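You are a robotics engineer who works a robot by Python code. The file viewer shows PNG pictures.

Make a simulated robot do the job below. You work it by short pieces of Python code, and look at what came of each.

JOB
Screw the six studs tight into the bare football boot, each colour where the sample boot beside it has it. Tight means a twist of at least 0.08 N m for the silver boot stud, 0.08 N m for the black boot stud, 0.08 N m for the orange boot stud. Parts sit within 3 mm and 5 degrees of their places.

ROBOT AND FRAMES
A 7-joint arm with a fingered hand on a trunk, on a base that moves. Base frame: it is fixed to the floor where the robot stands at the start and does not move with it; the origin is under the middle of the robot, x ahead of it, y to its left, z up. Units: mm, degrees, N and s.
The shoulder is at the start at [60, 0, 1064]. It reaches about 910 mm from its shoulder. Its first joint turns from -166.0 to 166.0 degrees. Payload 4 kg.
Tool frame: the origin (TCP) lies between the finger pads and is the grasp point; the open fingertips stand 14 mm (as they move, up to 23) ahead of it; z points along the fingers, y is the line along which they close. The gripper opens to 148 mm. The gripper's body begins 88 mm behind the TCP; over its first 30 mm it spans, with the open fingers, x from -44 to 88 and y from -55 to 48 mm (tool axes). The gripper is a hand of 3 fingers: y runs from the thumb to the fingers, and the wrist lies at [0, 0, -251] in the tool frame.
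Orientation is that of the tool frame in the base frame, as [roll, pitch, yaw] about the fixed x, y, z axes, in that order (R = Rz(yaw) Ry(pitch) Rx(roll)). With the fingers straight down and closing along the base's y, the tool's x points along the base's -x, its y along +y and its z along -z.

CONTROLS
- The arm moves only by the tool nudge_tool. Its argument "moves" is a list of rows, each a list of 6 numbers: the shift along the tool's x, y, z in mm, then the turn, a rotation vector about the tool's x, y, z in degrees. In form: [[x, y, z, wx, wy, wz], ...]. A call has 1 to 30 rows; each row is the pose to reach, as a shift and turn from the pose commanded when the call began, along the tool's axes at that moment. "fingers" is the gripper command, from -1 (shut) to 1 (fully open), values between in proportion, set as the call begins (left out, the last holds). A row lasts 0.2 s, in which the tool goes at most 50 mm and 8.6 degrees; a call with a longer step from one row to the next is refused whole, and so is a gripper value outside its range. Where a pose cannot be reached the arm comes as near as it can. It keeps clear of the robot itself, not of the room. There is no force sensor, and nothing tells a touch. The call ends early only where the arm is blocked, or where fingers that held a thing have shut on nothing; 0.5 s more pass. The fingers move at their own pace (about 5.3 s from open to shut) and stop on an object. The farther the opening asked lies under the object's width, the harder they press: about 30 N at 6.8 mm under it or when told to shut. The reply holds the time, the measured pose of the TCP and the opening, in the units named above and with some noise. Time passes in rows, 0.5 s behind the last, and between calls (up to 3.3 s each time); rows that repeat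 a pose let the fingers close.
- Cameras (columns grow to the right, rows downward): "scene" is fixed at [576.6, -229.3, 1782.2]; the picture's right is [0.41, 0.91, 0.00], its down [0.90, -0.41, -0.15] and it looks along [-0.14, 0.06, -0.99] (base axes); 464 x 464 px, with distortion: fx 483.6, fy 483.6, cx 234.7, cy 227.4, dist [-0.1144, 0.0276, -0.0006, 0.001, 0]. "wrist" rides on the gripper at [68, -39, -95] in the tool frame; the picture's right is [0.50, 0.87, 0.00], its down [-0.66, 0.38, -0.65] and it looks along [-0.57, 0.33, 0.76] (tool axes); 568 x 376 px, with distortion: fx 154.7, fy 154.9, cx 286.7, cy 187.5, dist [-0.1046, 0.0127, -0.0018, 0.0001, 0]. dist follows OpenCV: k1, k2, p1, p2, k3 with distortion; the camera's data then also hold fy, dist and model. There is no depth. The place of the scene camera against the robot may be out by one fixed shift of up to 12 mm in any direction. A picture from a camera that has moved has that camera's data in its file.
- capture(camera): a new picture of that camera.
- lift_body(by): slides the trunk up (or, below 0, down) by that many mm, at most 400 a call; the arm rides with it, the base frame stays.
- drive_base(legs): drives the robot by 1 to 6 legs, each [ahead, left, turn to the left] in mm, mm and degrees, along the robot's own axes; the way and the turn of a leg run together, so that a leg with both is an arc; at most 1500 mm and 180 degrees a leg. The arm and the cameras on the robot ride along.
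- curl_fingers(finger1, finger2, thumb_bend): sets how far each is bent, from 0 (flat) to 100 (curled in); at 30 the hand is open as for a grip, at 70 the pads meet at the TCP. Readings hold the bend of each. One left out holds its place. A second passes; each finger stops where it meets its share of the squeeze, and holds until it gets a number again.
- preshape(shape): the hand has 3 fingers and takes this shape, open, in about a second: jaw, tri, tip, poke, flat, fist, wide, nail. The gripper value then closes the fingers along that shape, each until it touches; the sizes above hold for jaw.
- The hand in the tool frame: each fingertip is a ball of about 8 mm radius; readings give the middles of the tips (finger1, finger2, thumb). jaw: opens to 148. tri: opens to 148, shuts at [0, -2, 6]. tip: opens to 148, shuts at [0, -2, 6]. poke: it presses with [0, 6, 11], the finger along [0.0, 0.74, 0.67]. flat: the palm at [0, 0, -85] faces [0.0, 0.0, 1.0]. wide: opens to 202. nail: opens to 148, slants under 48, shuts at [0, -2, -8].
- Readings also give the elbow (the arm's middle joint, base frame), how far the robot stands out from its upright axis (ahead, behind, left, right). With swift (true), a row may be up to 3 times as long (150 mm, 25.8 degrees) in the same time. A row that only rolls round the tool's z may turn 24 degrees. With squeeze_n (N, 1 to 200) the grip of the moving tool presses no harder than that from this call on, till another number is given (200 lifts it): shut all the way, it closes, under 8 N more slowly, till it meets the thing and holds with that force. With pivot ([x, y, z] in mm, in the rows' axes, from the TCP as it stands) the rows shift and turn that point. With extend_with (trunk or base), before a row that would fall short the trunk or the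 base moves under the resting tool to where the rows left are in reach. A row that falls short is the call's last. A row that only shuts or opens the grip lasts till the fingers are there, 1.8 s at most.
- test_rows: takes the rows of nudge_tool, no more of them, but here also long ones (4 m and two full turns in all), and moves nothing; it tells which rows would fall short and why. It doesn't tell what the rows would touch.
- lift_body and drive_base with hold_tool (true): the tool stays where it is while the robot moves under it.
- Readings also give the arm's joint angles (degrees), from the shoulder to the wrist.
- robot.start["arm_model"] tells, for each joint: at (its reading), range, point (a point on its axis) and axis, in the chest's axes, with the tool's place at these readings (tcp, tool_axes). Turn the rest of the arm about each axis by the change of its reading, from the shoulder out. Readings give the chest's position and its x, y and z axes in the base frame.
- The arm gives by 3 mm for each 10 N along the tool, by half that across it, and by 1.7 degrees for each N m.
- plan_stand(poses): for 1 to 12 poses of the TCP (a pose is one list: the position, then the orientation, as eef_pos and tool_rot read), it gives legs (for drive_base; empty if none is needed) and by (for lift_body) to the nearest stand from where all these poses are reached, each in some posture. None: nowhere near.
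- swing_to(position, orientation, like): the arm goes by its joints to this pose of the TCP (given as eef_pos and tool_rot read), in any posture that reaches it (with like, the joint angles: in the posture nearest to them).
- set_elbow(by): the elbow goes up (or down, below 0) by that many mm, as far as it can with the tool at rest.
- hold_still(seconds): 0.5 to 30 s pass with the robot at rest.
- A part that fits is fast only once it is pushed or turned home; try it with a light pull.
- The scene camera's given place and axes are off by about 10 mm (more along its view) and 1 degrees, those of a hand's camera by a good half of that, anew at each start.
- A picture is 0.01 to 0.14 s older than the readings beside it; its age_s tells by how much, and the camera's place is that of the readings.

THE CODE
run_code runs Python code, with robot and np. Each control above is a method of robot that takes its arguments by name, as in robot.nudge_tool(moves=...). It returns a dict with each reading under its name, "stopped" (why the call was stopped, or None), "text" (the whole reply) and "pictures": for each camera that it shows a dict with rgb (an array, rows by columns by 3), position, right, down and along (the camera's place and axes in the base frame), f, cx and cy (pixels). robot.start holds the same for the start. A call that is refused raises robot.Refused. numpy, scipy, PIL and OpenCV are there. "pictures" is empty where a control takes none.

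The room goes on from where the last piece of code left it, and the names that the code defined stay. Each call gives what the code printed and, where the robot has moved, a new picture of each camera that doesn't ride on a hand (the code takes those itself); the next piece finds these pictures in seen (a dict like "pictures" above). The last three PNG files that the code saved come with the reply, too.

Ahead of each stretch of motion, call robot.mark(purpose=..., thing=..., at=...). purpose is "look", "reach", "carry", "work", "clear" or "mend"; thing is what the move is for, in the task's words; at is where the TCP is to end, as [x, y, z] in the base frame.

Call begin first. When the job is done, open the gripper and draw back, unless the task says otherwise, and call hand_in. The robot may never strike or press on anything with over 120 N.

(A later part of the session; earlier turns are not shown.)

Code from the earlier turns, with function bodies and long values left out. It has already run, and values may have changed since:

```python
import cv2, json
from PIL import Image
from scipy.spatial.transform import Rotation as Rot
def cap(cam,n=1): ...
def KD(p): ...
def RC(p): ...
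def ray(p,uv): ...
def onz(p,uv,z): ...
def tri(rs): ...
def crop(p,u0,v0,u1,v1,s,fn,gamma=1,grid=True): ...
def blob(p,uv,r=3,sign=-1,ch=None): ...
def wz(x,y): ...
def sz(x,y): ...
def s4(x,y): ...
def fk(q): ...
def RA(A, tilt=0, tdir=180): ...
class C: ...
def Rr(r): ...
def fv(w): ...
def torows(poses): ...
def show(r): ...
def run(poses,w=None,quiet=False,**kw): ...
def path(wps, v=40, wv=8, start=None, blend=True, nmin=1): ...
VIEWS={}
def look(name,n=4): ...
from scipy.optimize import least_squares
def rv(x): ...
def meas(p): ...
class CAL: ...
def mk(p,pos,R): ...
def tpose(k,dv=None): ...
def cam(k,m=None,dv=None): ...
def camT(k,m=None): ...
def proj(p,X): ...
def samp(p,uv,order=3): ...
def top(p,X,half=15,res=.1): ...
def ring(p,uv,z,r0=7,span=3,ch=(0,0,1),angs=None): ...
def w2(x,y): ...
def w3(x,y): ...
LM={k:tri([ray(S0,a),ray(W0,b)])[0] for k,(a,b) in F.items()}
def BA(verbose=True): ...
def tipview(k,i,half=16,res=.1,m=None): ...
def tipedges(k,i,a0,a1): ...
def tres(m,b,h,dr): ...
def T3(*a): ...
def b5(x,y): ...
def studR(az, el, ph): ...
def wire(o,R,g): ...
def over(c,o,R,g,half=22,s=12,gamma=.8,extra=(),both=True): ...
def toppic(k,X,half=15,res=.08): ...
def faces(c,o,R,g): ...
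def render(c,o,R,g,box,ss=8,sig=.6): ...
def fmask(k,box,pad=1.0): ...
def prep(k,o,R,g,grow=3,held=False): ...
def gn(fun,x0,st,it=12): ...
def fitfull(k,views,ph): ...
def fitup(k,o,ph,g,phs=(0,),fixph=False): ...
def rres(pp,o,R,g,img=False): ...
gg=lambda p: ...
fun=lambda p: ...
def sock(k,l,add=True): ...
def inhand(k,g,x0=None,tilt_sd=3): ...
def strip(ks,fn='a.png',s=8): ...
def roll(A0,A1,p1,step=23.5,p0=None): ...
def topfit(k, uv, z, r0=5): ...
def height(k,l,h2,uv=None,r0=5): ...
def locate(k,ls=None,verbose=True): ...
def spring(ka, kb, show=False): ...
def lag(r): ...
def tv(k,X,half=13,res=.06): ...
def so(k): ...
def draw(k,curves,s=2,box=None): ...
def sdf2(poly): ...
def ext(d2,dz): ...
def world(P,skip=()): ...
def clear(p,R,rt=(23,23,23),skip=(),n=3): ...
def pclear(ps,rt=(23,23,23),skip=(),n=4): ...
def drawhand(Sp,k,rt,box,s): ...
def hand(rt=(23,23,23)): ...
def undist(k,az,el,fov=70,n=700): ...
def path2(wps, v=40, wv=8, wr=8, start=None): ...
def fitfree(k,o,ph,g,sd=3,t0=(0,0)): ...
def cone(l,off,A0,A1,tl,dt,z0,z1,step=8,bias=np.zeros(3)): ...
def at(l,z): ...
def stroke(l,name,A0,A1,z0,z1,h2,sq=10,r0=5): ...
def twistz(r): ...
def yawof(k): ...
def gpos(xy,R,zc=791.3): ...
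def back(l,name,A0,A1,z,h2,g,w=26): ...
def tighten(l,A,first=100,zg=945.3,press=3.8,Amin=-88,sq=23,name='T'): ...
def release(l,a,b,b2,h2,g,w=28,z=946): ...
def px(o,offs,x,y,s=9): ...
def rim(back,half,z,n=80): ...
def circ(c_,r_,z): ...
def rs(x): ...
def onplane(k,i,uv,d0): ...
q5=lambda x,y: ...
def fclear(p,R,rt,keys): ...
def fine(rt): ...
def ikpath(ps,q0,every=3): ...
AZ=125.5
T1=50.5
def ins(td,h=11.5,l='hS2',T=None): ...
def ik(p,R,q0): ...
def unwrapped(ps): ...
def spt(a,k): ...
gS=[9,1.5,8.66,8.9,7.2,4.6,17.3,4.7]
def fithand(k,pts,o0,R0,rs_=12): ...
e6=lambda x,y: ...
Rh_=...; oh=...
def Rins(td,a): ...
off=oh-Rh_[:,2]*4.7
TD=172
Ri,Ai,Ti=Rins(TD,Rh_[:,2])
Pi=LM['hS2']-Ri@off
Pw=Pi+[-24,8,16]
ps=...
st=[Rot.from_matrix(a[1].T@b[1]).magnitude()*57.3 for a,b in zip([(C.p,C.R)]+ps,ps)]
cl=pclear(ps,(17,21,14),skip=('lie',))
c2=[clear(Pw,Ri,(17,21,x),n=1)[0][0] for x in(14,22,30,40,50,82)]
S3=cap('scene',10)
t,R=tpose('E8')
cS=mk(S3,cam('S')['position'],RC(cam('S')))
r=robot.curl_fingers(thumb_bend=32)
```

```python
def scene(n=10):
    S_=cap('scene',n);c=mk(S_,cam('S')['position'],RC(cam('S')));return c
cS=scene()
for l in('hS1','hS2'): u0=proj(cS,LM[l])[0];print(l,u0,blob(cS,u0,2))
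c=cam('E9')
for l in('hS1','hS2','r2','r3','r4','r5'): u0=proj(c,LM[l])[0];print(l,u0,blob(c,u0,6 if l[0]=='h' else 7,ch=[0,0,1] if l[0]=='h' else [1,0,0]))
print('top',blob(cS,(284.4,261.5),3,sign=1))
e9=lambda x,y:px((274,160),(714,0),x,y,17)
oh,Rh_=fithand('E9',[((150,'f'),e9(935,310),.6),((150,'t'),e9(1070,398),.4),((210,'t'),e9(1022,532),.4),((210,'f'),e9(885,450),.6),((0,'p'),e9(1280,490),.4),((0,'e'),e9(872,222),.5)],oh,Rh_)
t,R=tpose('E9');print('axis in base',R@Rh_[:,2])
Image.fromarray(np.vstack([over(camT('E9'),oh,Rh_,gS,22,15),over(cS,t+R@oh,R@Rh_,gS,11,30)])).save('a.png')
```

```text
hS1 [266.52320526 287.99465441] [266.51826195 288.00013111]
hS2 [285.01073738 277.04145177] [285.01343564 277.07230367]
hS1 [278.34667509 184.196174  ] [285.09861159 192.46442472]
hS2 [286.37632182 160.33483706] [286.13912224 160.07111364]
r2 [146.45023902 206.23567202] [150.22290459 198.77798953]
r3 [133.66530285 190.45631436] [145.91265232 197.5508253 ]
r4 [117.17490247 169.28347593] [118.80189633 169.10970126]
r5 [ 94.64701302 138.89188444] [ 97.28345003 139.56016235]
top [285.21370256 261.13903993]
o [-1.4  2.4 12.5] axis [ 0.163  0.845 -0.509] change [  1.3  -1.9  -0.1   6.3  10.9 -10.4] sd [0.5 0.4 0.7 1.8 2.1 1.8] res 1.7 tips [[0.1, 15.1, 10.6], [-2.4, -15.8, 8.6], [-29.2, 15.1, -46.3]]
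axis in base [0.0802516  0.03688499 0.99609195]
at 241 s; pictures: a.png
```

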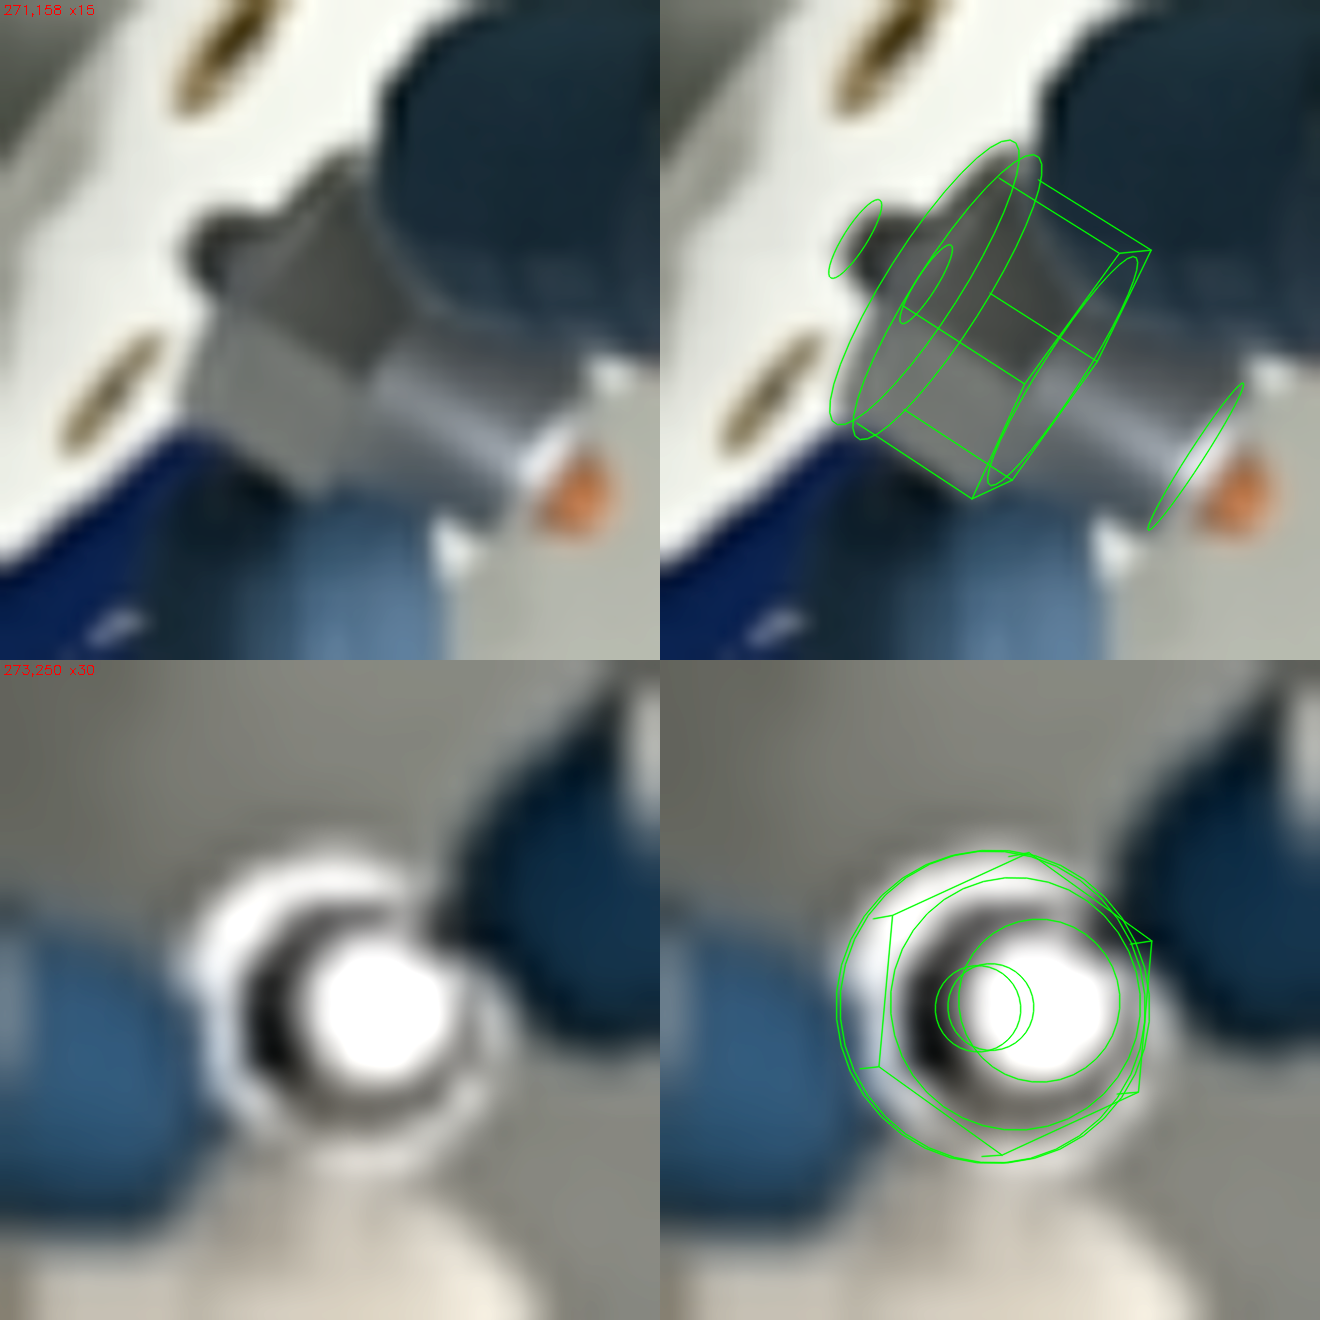

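```python
def level(R,a):
    a=R@a;w=np.cross(a,[0,0,1]);return Rot.from_rotvec(w/np.linalg.norm(w)*np.arcsin(np.linalg.norm(w))).as_matrix()
off=oh-Rh_[:,2]*4.7;L_=level(R,Rh_[:,2]);b=C.p-t-[.5,.3,0]
Pn=LM['hS2']+[0,0,2.5]-L_@R@off;print(fclear(Pn-[0,0,4],L_@R,(17,20,54),['boot']),(world(np.array([Pn+L_@R@[0,-54,10]]))['boot']-9))
r=run(path([(Pn+b+[-4,1,5],L_@C.R),(Pn+b,L_@C.R)],v=12));print(r['bend'])
look('E10',8);cS=scene();t,R=tpose('E10')
Image.fromarray(np.vstack([over(camT('E10'),oh,Rh_,gS,22,15,extra=[(circ(LM['hS2'],rr,LM['hS2'][2])-t)@R for rr in(2.8,6.3)]),over(cS,t+R@oh,R@Rh_,gS,11,30,extra=[circ(LM['hS2'],.3,LM['hS2'][2])])])).save('a.png')
print('to go',LM['hS2']-(t+R@off))
```

```text
{'boot': (0.7, 'f1l0')} [4.87065289]
t 242.5 pos [572.7, -132.2, 942.3] err [-2.6 -1.9 -0.6] rerr [-0.33  0.16  0.39] w 63.4 tips [[13.6, 7.1, 6.7], [-14.9, 12.6, 7.4], [-0.1, -70.9, 6.6]] q [-7.4, 25.8, -30.7, 136.8, -27.7, -44.2, 35.4] stop None
[66.0, 63.0, 45.0]
to go [ 1.2135808   1.11327625 -3.5175873 ]
at 242 s; pictures: scene, a.png
```

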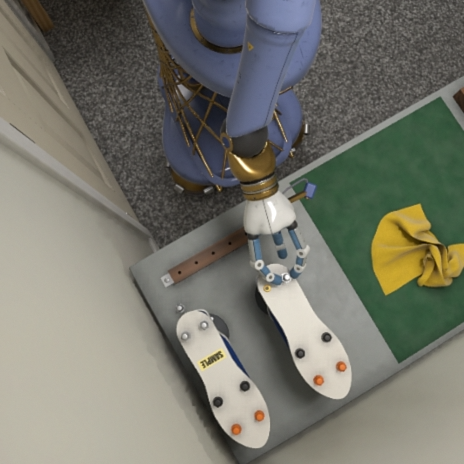

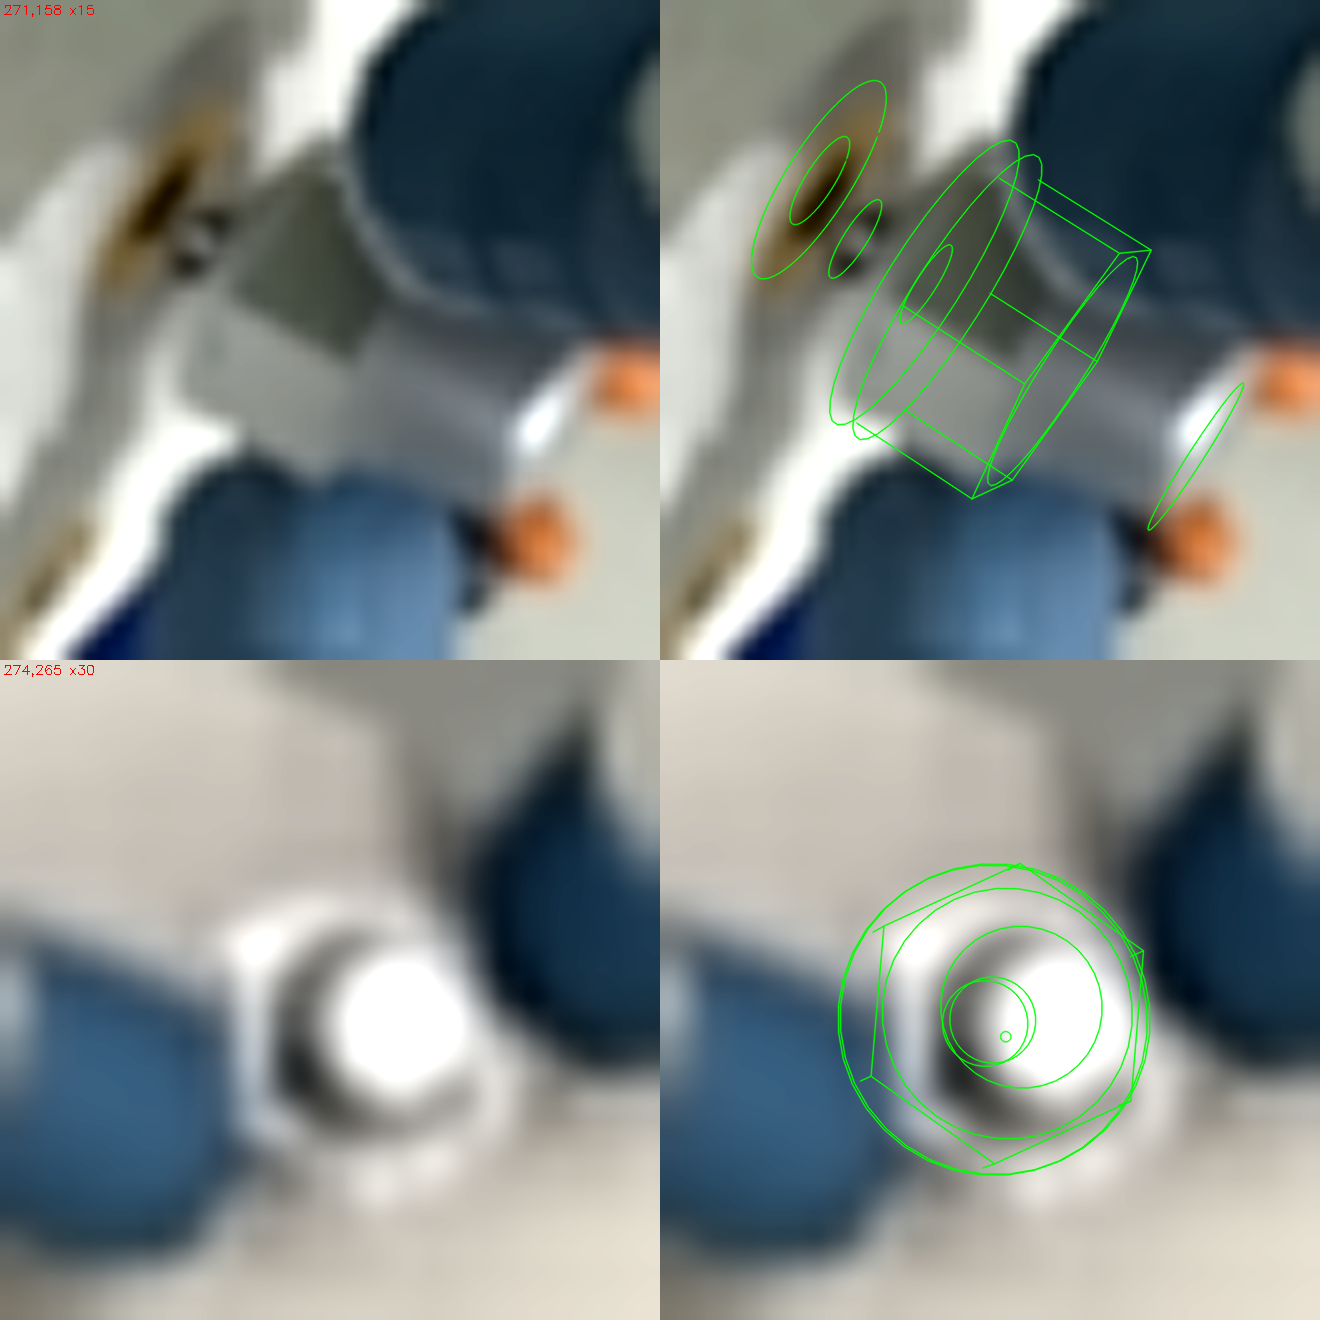

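```python
def joint(k,cS,wp,sp,sockuv,o0,R0,l='hS2'):
    def rs(x):
        c=cam(k,dv=np.r_[x[6:9],0,0,0]);o=o0+x[:3];R=rv(x[3:6])@R0
        P=lambda a:o+R@(spt(*a) if isinstance(a,tuple) else np.array([0,0,a]))
        return np.r_[np.concatenate([(proj(c,P(a))[0]-uv)/sd for a,uv,sd in wp]+[(proj(cS,P(a))[0]-uv)/sd for a,uv,sd in sp]),(proj(c,LM[l])[0]-sockuv)/.2 if sockuv is not None else [],x[6:9]/.9,x[3:6]/20]
    f=least_squares(rs,np.zeros(9));o=o0+f.x[:3];R=rv(f.x[3:6])@R0;CAL.v[k]=np.r_[f.x[6:9],0,0,0]
    print('shank end - socket',(o-R[:,2]*4.7-LM[l]).round(2),'hex - socket',(o+R[:,2]*9-LM[l]).round(2),'axis',R[:,2].round(3),'corr',f.x[6:9].round(2),'res',np.abs(f.fun).max().round(1));return o,R
wq=lambda x,y:px((271,158),(0,0),x,y,15);sq=lambda x,y:px((274,265),(0,660),x,y,30)
print(blob(cS,sq(403,1020),3,sign=1),sq(403,1020))
ob,Rb=joint('E10',cS,[((150,'f'),wq(228,295),.5),((150,'t'),wq(350,368),.4),((0,'p'),wq(537,428),.5),(-4.4,wq(188,238),.5),(.7,wq(252,268),.5)],[(17.3,sq(400,1020),.15),(8.9,sq(372,1040),.25)],wq(165,203),t+R@oh,R@Rh_)
Image.fromarray(np.vstack([over(cam('E10'),ob,Rb,gS,22,15,extra=[circ(LM['hS2'],rr,LM['hS2'][2]) for rr in(2.8,6.3)]),over(cS,ob,Rb,gS,11,30,extra=[circ(LM['hS2'],.3,LM['hS2'][2])])])).save('a.png')
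```

```text
[286.99131996 276.60565134] (286.93333333333334, 276.5)
shank end - socket [-0.03 -1.03  1.54] hex - socket [ 3.600e-01 -1.000e-02  1.519e+01] axis [0.028 0.075 0.997] corr [ 0.58  0.7  -0.91] res 1.8
at 242 s; pictures: a.png
```

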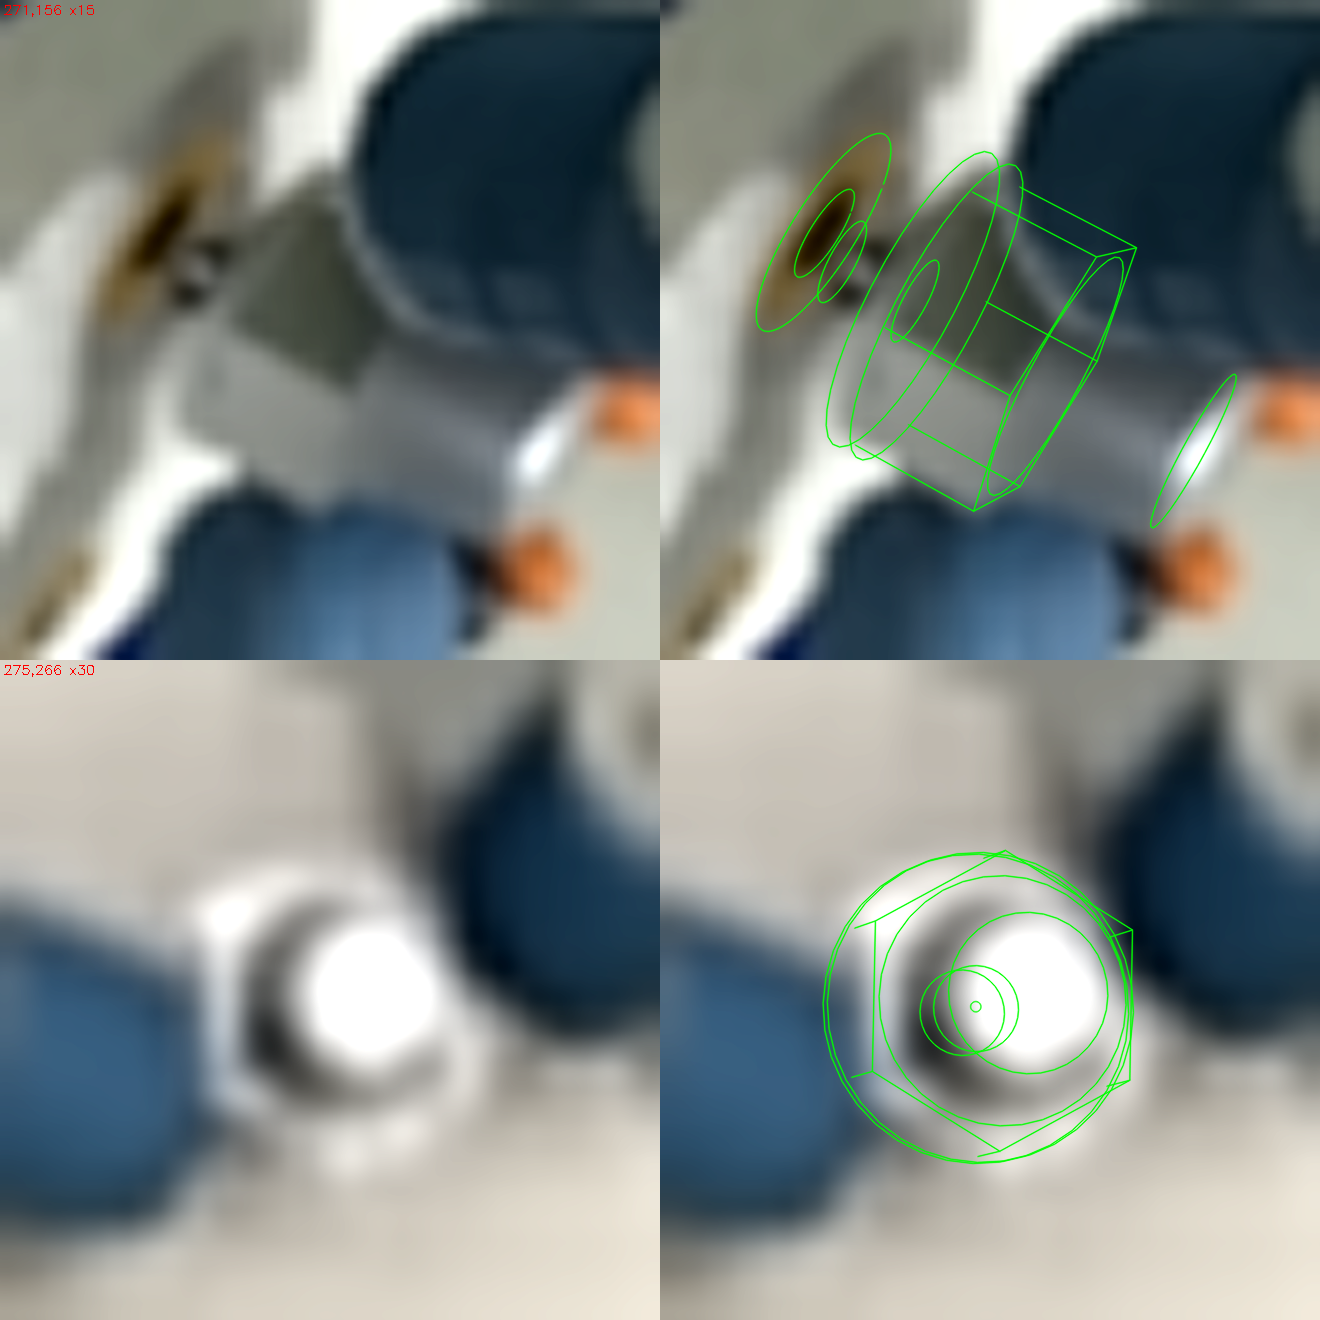

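```python
import inspect
look('E11',6);cS=scene(6)
CAL.v['E11']=CAL.v['E10']
a=over(cam('E11'),ob,Rb,gS,24,12);b=over(cS,ob,Rb,gS,16,18)
Image.fromarray(np.vstack([a,b])).save('a.png')
Image.fromarray(cv2.resize(np.clip(VIEWS['E11']['rgb'],0,255).astype(np.uint8),None,fx=2,fy=2,interpolation=cv2.INTER_CUBIC)).save('b.png')
Image.fromarray(cv2.resize(np.clip(cS['rgb'],0,255).astype(np.uint8),None,fx=2,fy=2,interpolation=cv2.INTER_CUBIC)).save('c.png')
print(tpose('E11'),tpose('E10'))
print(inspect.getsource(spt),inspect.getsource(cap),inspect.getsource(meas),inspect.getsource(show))
```

```text
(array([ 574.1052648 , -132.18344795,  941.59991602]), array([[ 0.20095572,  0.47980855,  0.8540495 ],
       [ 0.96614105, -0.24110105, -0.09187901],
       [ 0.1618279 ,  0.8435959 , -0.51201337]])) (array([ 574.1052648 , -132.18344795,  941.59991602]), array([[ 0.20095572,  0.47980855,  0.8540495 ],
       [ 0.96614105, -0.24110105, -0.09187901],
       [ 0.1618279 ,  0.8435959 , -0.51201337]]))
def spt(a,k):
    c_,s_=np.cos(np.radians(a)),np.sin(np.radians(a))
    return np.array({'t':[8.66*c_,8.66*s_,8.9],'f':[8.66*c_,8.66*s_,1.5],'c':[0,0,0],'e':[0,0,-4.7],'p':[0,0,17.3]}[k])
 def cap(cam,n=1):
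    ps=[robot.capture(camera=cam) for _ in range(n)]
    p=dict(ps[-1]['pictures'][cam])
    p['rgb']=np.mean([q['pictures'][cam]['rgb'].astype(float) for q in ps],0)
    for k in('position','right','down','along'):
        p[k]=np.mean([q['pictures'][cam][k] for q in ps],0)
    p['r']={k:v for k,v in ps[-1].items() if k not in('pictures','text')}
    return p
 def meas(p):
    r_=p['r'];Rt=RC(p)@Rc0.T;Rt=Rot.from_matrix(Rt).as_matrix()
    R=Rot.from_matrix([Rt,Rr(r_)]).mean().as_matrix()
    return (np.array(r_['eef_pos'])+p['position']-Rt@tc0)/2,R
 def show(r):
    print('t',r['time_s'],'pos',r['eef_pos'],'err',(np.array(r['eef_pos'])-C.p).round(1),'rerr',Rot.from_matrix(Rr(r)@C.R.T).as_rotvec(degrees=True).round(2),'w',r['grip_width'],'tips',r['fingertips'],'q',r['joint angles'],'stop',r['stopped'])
at 242 s; pictures: a.png, b.png, c.png
```

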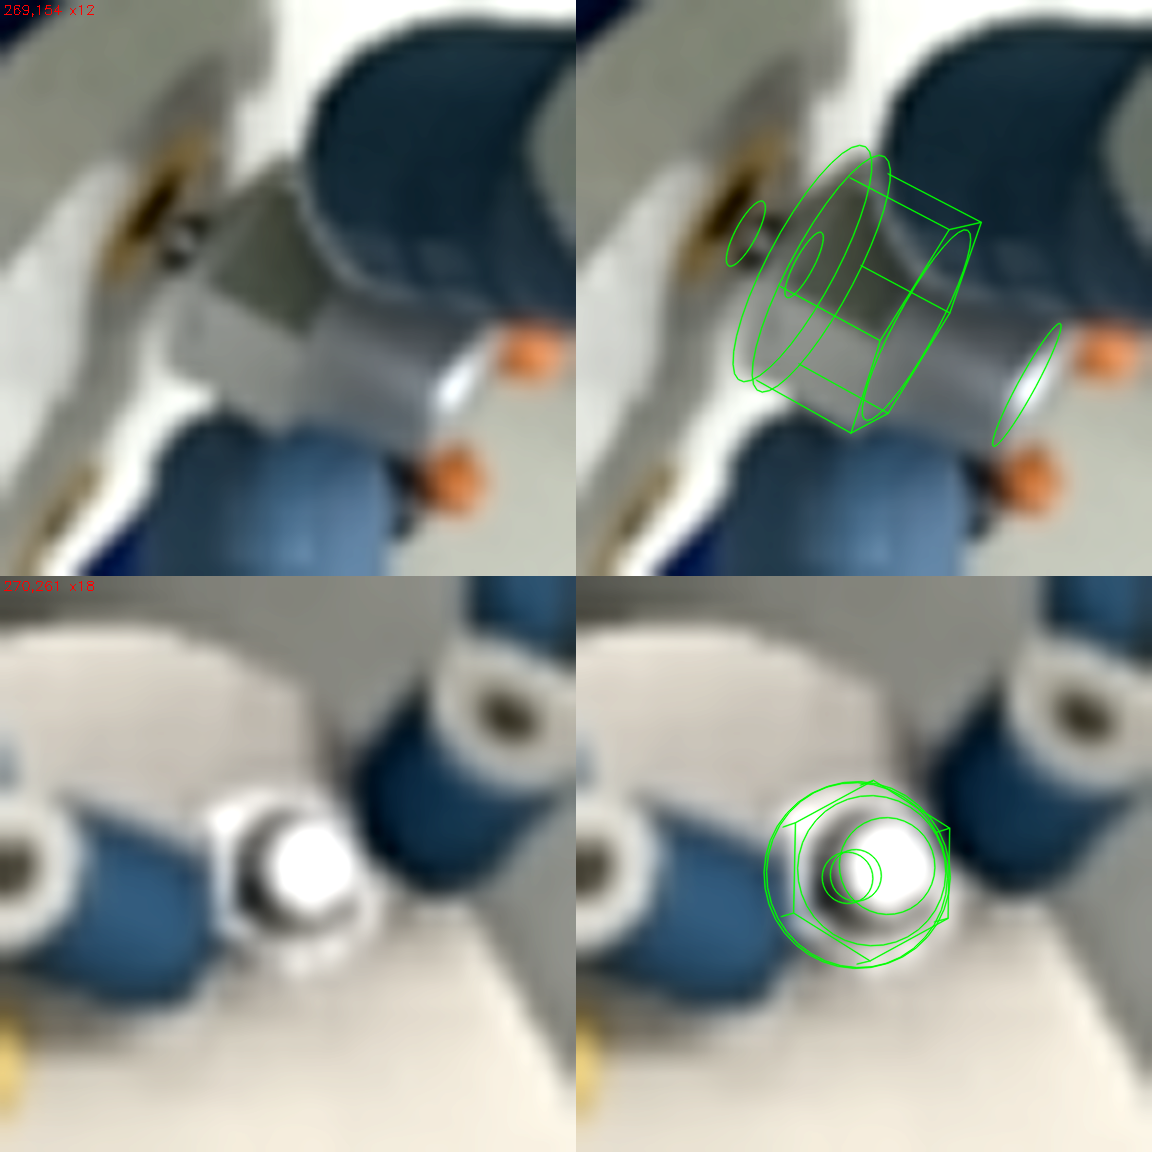

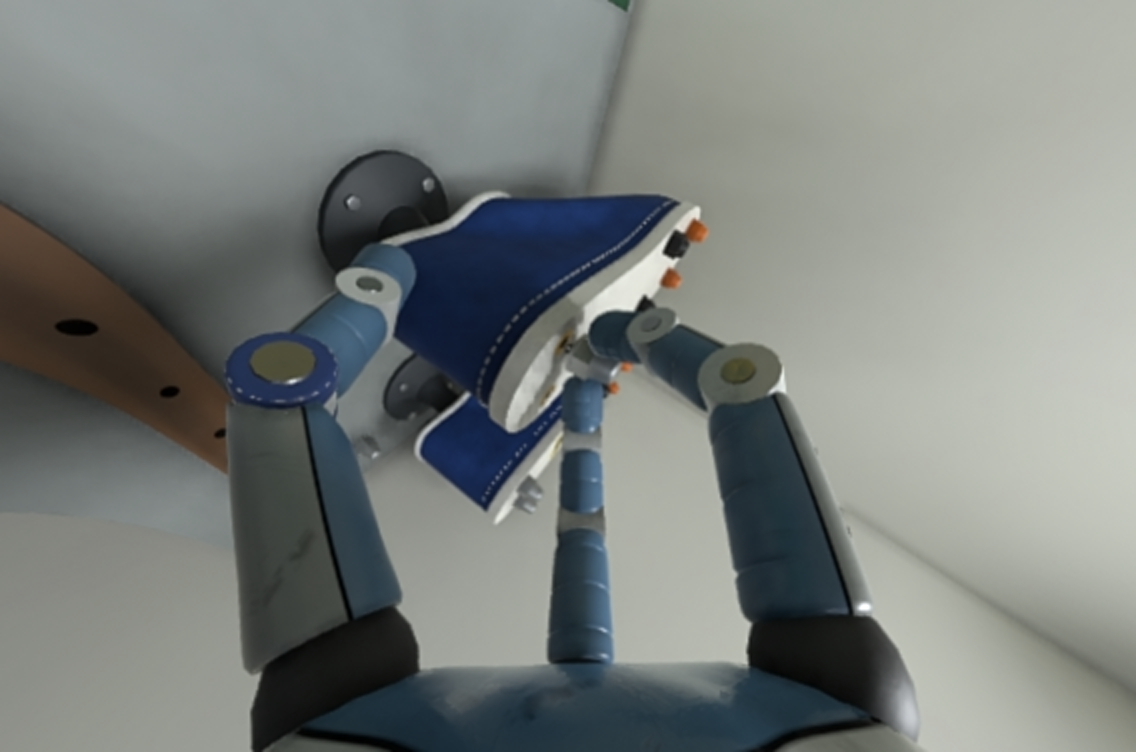

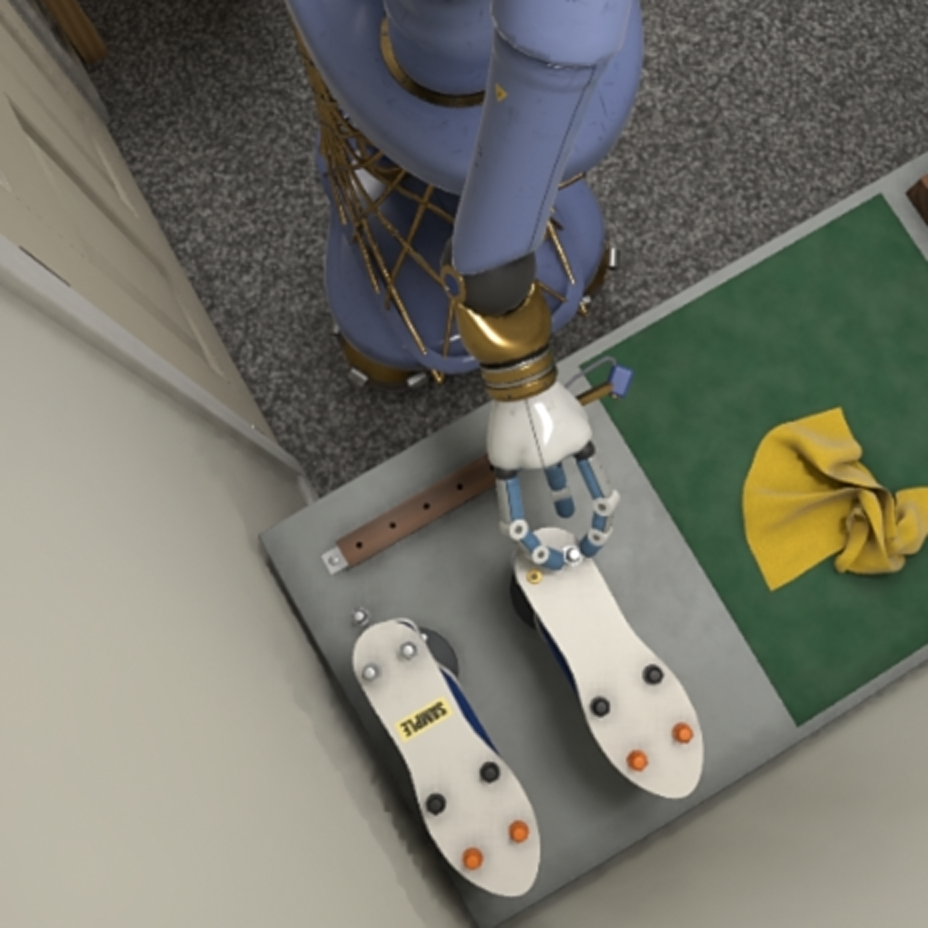

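```python
robot.mark(purpose='carry',thing='silver boot stud',at=[574,-132,938])
t,R=tpose('E10')
o_t=R.T@(ob-t);R_t=R.T@Rb
L=level(np.eye(3),np.array([0.01,0.075,0.997]))
hexc=ob+Rb[:,2]*9
# tool displacement for a turn about the hex centre, hex centre put over the socket
dt=(L@(t-hexc)+np.r_[LM['hS2'][:2],hexc[2]])-t
print(dt)
Rn=L@C.R;P1=C.p+dt
ps=[(P1+[0,0,-.3],Rn),(P1+[0,0,-.6],Rn),(P1+[0,0,-1.8],Rn),(P1+[0,0,-3],Rn),(P1+[0,0,-3.6],Rn)]
r=run(ps)
look('E12',6);cS=scene(6);CAL.v['E12']=CAL.v['E10']
t,R=tpose('E12');ob=t+R@o_t;Rb=R@R_t;print(ob-LM['hS2'],Rb[:,2])
a=over(cam('E12'),ob,Rb,gS,24,12);b=over(cS,ob,Rb,gS,16,18)
Image.fromarray(np.vstack([a,b])).save('a.png')
```

```text
[-0.32451972  0.25005949  0.08416643]
t 244.0 pos [572.6, -130.8, 940.3] err [-2.4 -0.7  0.9] rerr [-0.38  0.02  0.23] w 63.8 tips [[14.3, 7.0, 6.0], [-16.2, 13.3, 7.9], [-0.1, -70.9, 6.6]] q [-4.2, 26.4, -28.9, 136.4, -31.3, -46.1, 40.4] stop None
[0.1575348  1.49088915 3.50698073] [ 1.83848518e-02 -2.42553500e-04  9.99830955e-01]
at 244 s; pictures: scene, a.png
```

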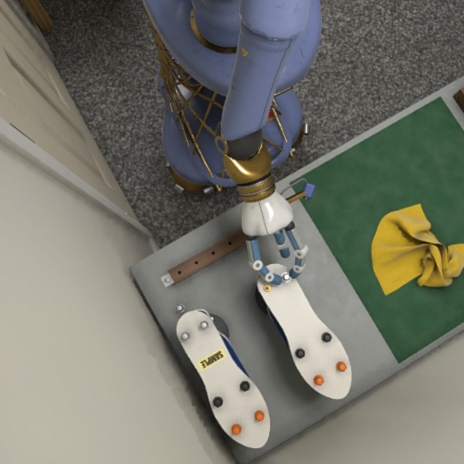

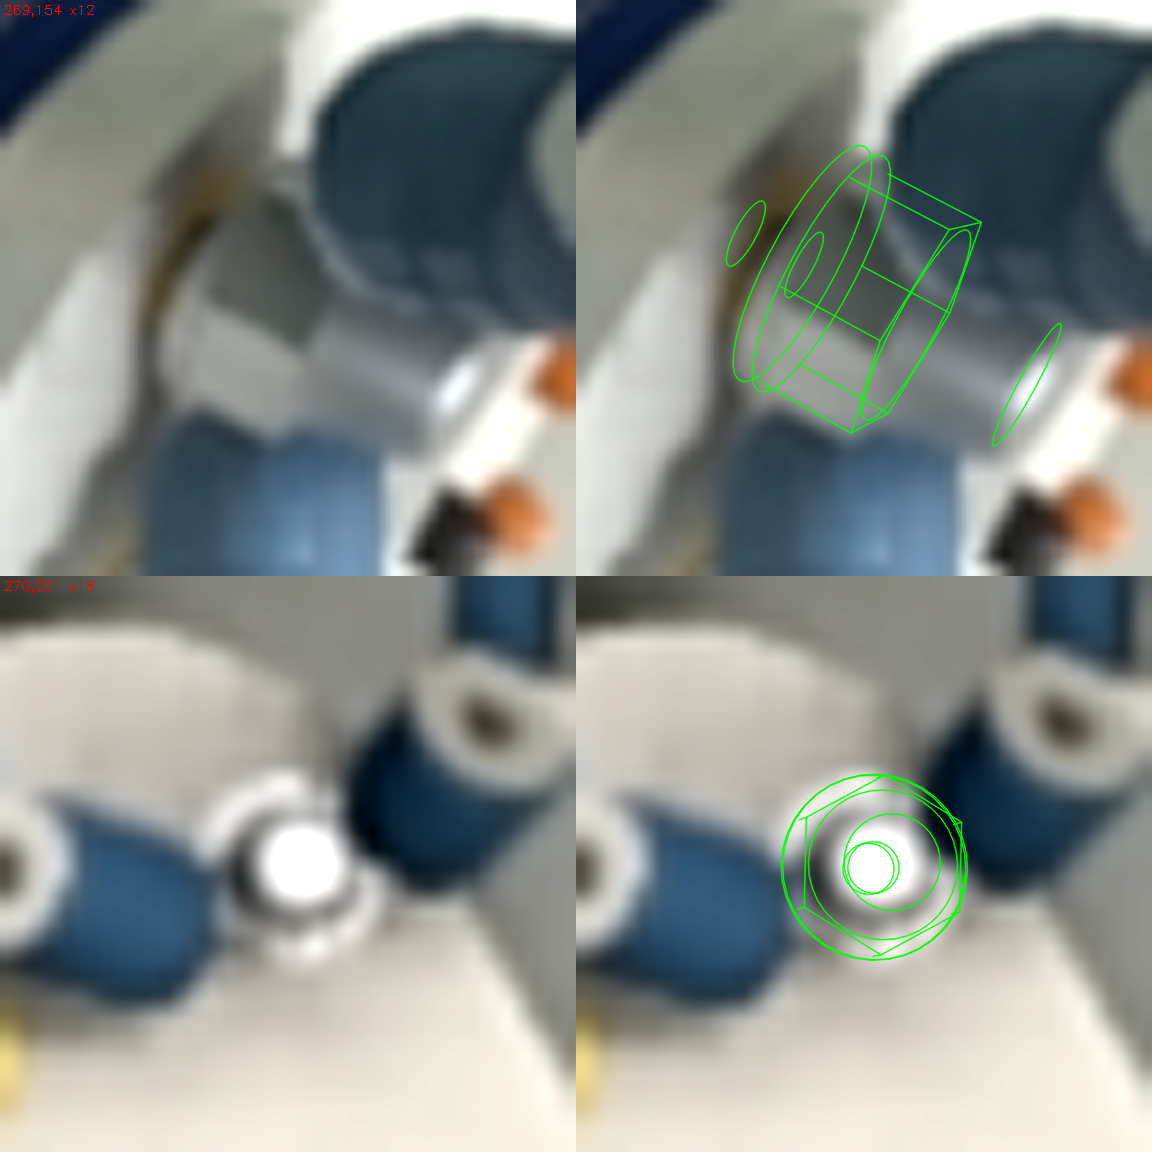

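```python
print('scene top pred',proj(cS,LM['hS2']+[0,0,20.6])[0],'seen',(286.33,276.44))
print('hS1 pred',proj(cS,LM['hS1'])[0],blob(cS,proj(cS,LM['hS1'])[0],3,ch=[1,0,0]))
oi=LM['hS2']+[0,0,3.3];Ri=level(np.eye(3),Rb[:,2])@Rb
ringw=[LM['hS2']+np.c_[rr*np.cos(np.linspace(0,2*np.pi,40)),rr*np.sin(np.linspace(0,2*np.pi,40)),np.zeros(40)] for rr in(2.8,7)]
a=over(cam('E12'),oi,Ri,gS,24,12,extra=ringw);b=over(cS,oi,Ri,gS,16,18)
Image.fromarray(np.vstack([a,b])).save('a.png')
print(CAL.v['E12'],tpose('E12')[0],C.p)
def spin(piv,deg,step=8.2,dz=0):
    n=int(np.ceil(abs(deg)/step));out=[]
    for i in range(1,n+1):
        Q=rv([0,0,deg*i/n]);out.append((piv+Q@(C.p-piv)+[0,0,dz*i/n],Q@C.R))
    return out
t,R=tpose('E12');piv=LM['hS2']+(C.p-t)
ps=spin(piv,-90)
print(robot.test_rows(moves=unwrapped(ps))['text'])
ikpath(ps,C.r['joint angles'],2)
print(pclear(ps,rt=(16,21,71),n=6))
```

```text
scene top pred [286.12826194 276.50455746] seen (286.33, 276.44)
hS1 pred [266.52320526 287.99465441] [266.5147523  287.94716619]
[ 0.57719479  0.70070492 -0.9097171   0.          0.          0.        ] [ 574.10537873 -130.43413336  938.99996666] [ 574.98203956 -130.05486645  939.42977775]
every row is in reach
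fingertips at the last pose, as now bent (base frame): [[601.0, -135.0, 944.0], [571.0, -133.0, 941.0], [612.0, -97.0, 876.0]]
0 [-12.  26. -31. 137. -15. -42.  37.] 0.0 elbow [ 346.   19. 1352.]
2 [-30.  30. -38. 135.  19. -34.  28.] 0.0 elbow [ 346.   76. 1342.]
4 [-50.  42. -55. 127.  55. -18.  18.] 0.0 elbow [ 346.  168. 1298.]
6 [-41.  41. -40. 115. 108. -33. -26.] 0.0 elbow [ 365.  143. 1300.]
8 [-34.  46. -32. 100. 128. -51. -37.] 0.0 elbow [ 396.  130. 1277.]
10 [-28.  53. -28.  82. 141. -68. -42.] 0.0 elbow [ 432.  118. 1241.]
[(1.3, 'boot', 0), (72.3, 'lie', 0), (72.8, 'hB2', 10), (83.1, 'bootdisc', 10), (88.6, 'table', 0), (91.4, 'hB1', 10)]
at 244 s; pictures: scene, a.png
```

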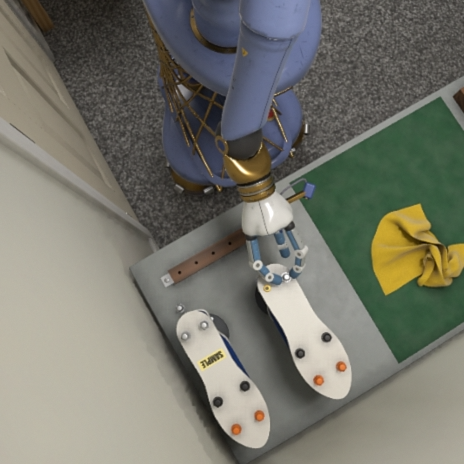

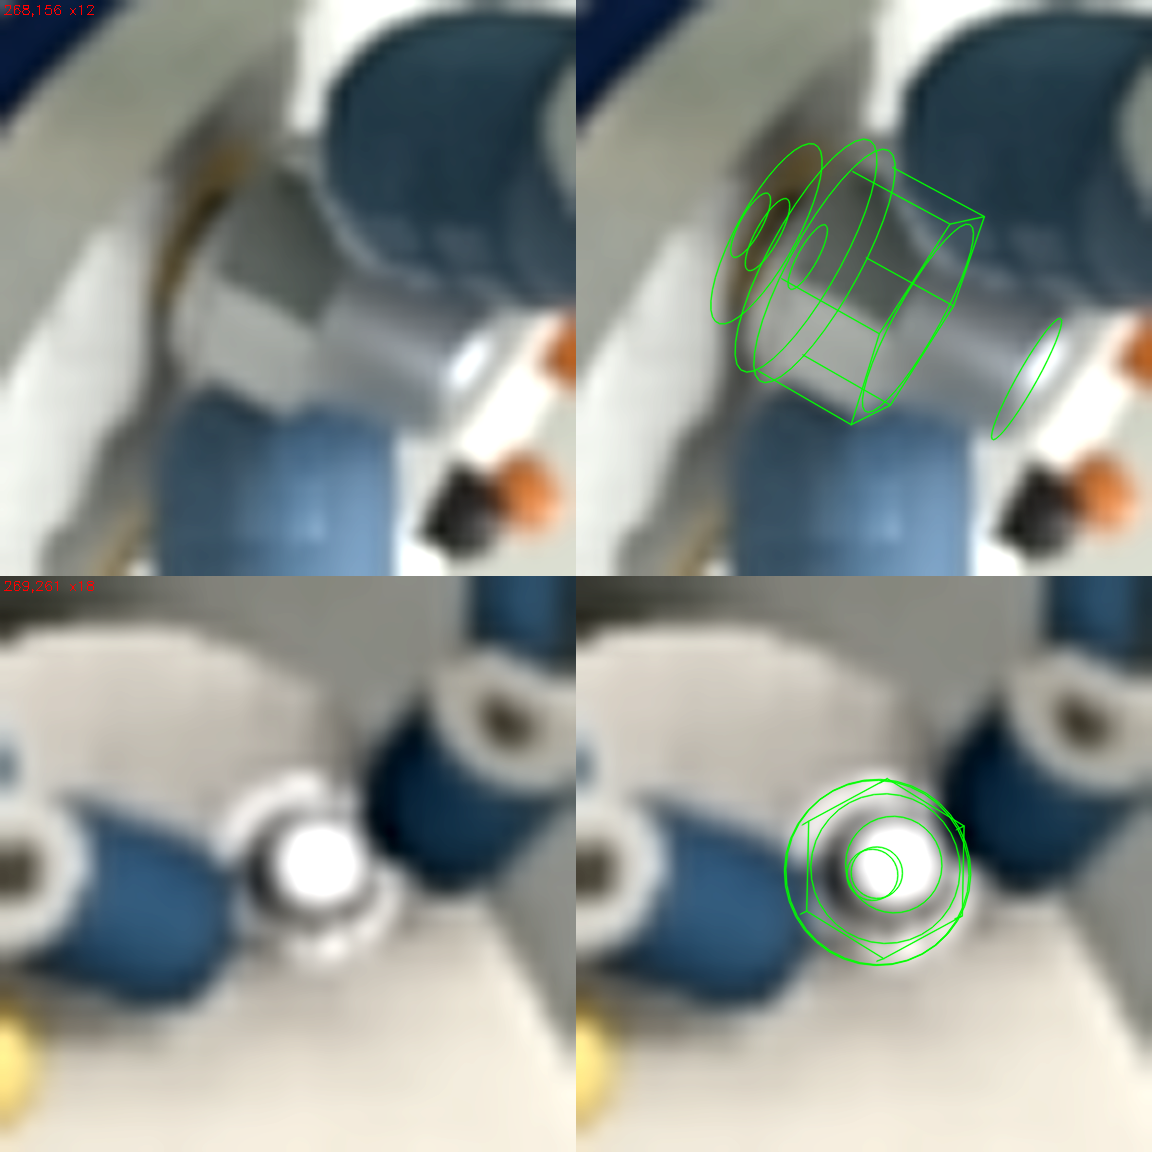

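```python
piv=LM['hS2']+[1.6,1.2,0]
angs=np.r_[2,6,np.arange(11,72,5.5),74,76]
ps=[(piv+rv([0,0,-a])@(C.p-piv),rv([0,0,-a])@C.R) for a in angs]
robot.mark(purpose='work',thing='silver boot stud',at=ps[-1][0].round().tolist())
r=run(ps)
look('E13',6);cS=scene(6);CAL.v['E13']=np.r_[0,0,-.9,0,0,0]
Ri2=rv([0,0,-76])@Ri
a=over(cam('E13'),oi,Ri2,gS,24,12,extra=ringw);b=over(cS,oi,Ri2,gS,16,18)
Image.fromarray(np.vstack([a,b])).save('a.png')
Image.fromarray(cv2.resize(np.clip(VIEWS['E13']['rgb'],0,255).astype(np.uint8),None,fx=2,fy=2,interpolation=cv2.INTER_CUBIC)).save('b.png')
print(r['text'])
```

```text
t 247.7 pos [587.7, -119.7, 938.7] err [-0.5  0.6 -0.7] rerr [-0.44 -0.04  0.03] w 76.7 tips [[14.1, 6.0, 5.9], [-14.7, 13.1, 8.2], [-0.1, -85.7, 3.6]] q [-37.8, 48.8, -37.5, 97.9, 135.4, -50.2, -40.9] stop None
time_s: 247.7
eef_pos: [587.7, -119.7, 938.7]
tool_rot: [121.1, -14.0, 2.0]
grip_width: 76.7
shape: fingers
bend: [66.0, 63.0, 33.0]
fingertips: [[14.1, 6.0, 5.9], [-14.7, 13.1, 8.2], [-0.1, -85.7, 3.6]]
joint angles: [-37.8, 48.8, -37.5, 97.9, 135.4, -50.2, -40.9]
elbow: [298.0, 150.0, 1265.6]
joints allow a turn about the tool's z of: [230.0, -140.0]
trunk travel left (down, up): [-499.0, 91.0]
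robot x, y, heading: [9.9, 1.7, -0.1]
stands out: [661.0, 293.0, 312.0, 263.0]
chest position: [8.1, -0.3, 1063.4]
chest axes: [[1.0, -0.0009, -0.0001], [0.0009, 1.0, -0.0001], [0.0001, 0.0001, 1.0]]
at 248 s; pictures: scene, a.png, b.png
```

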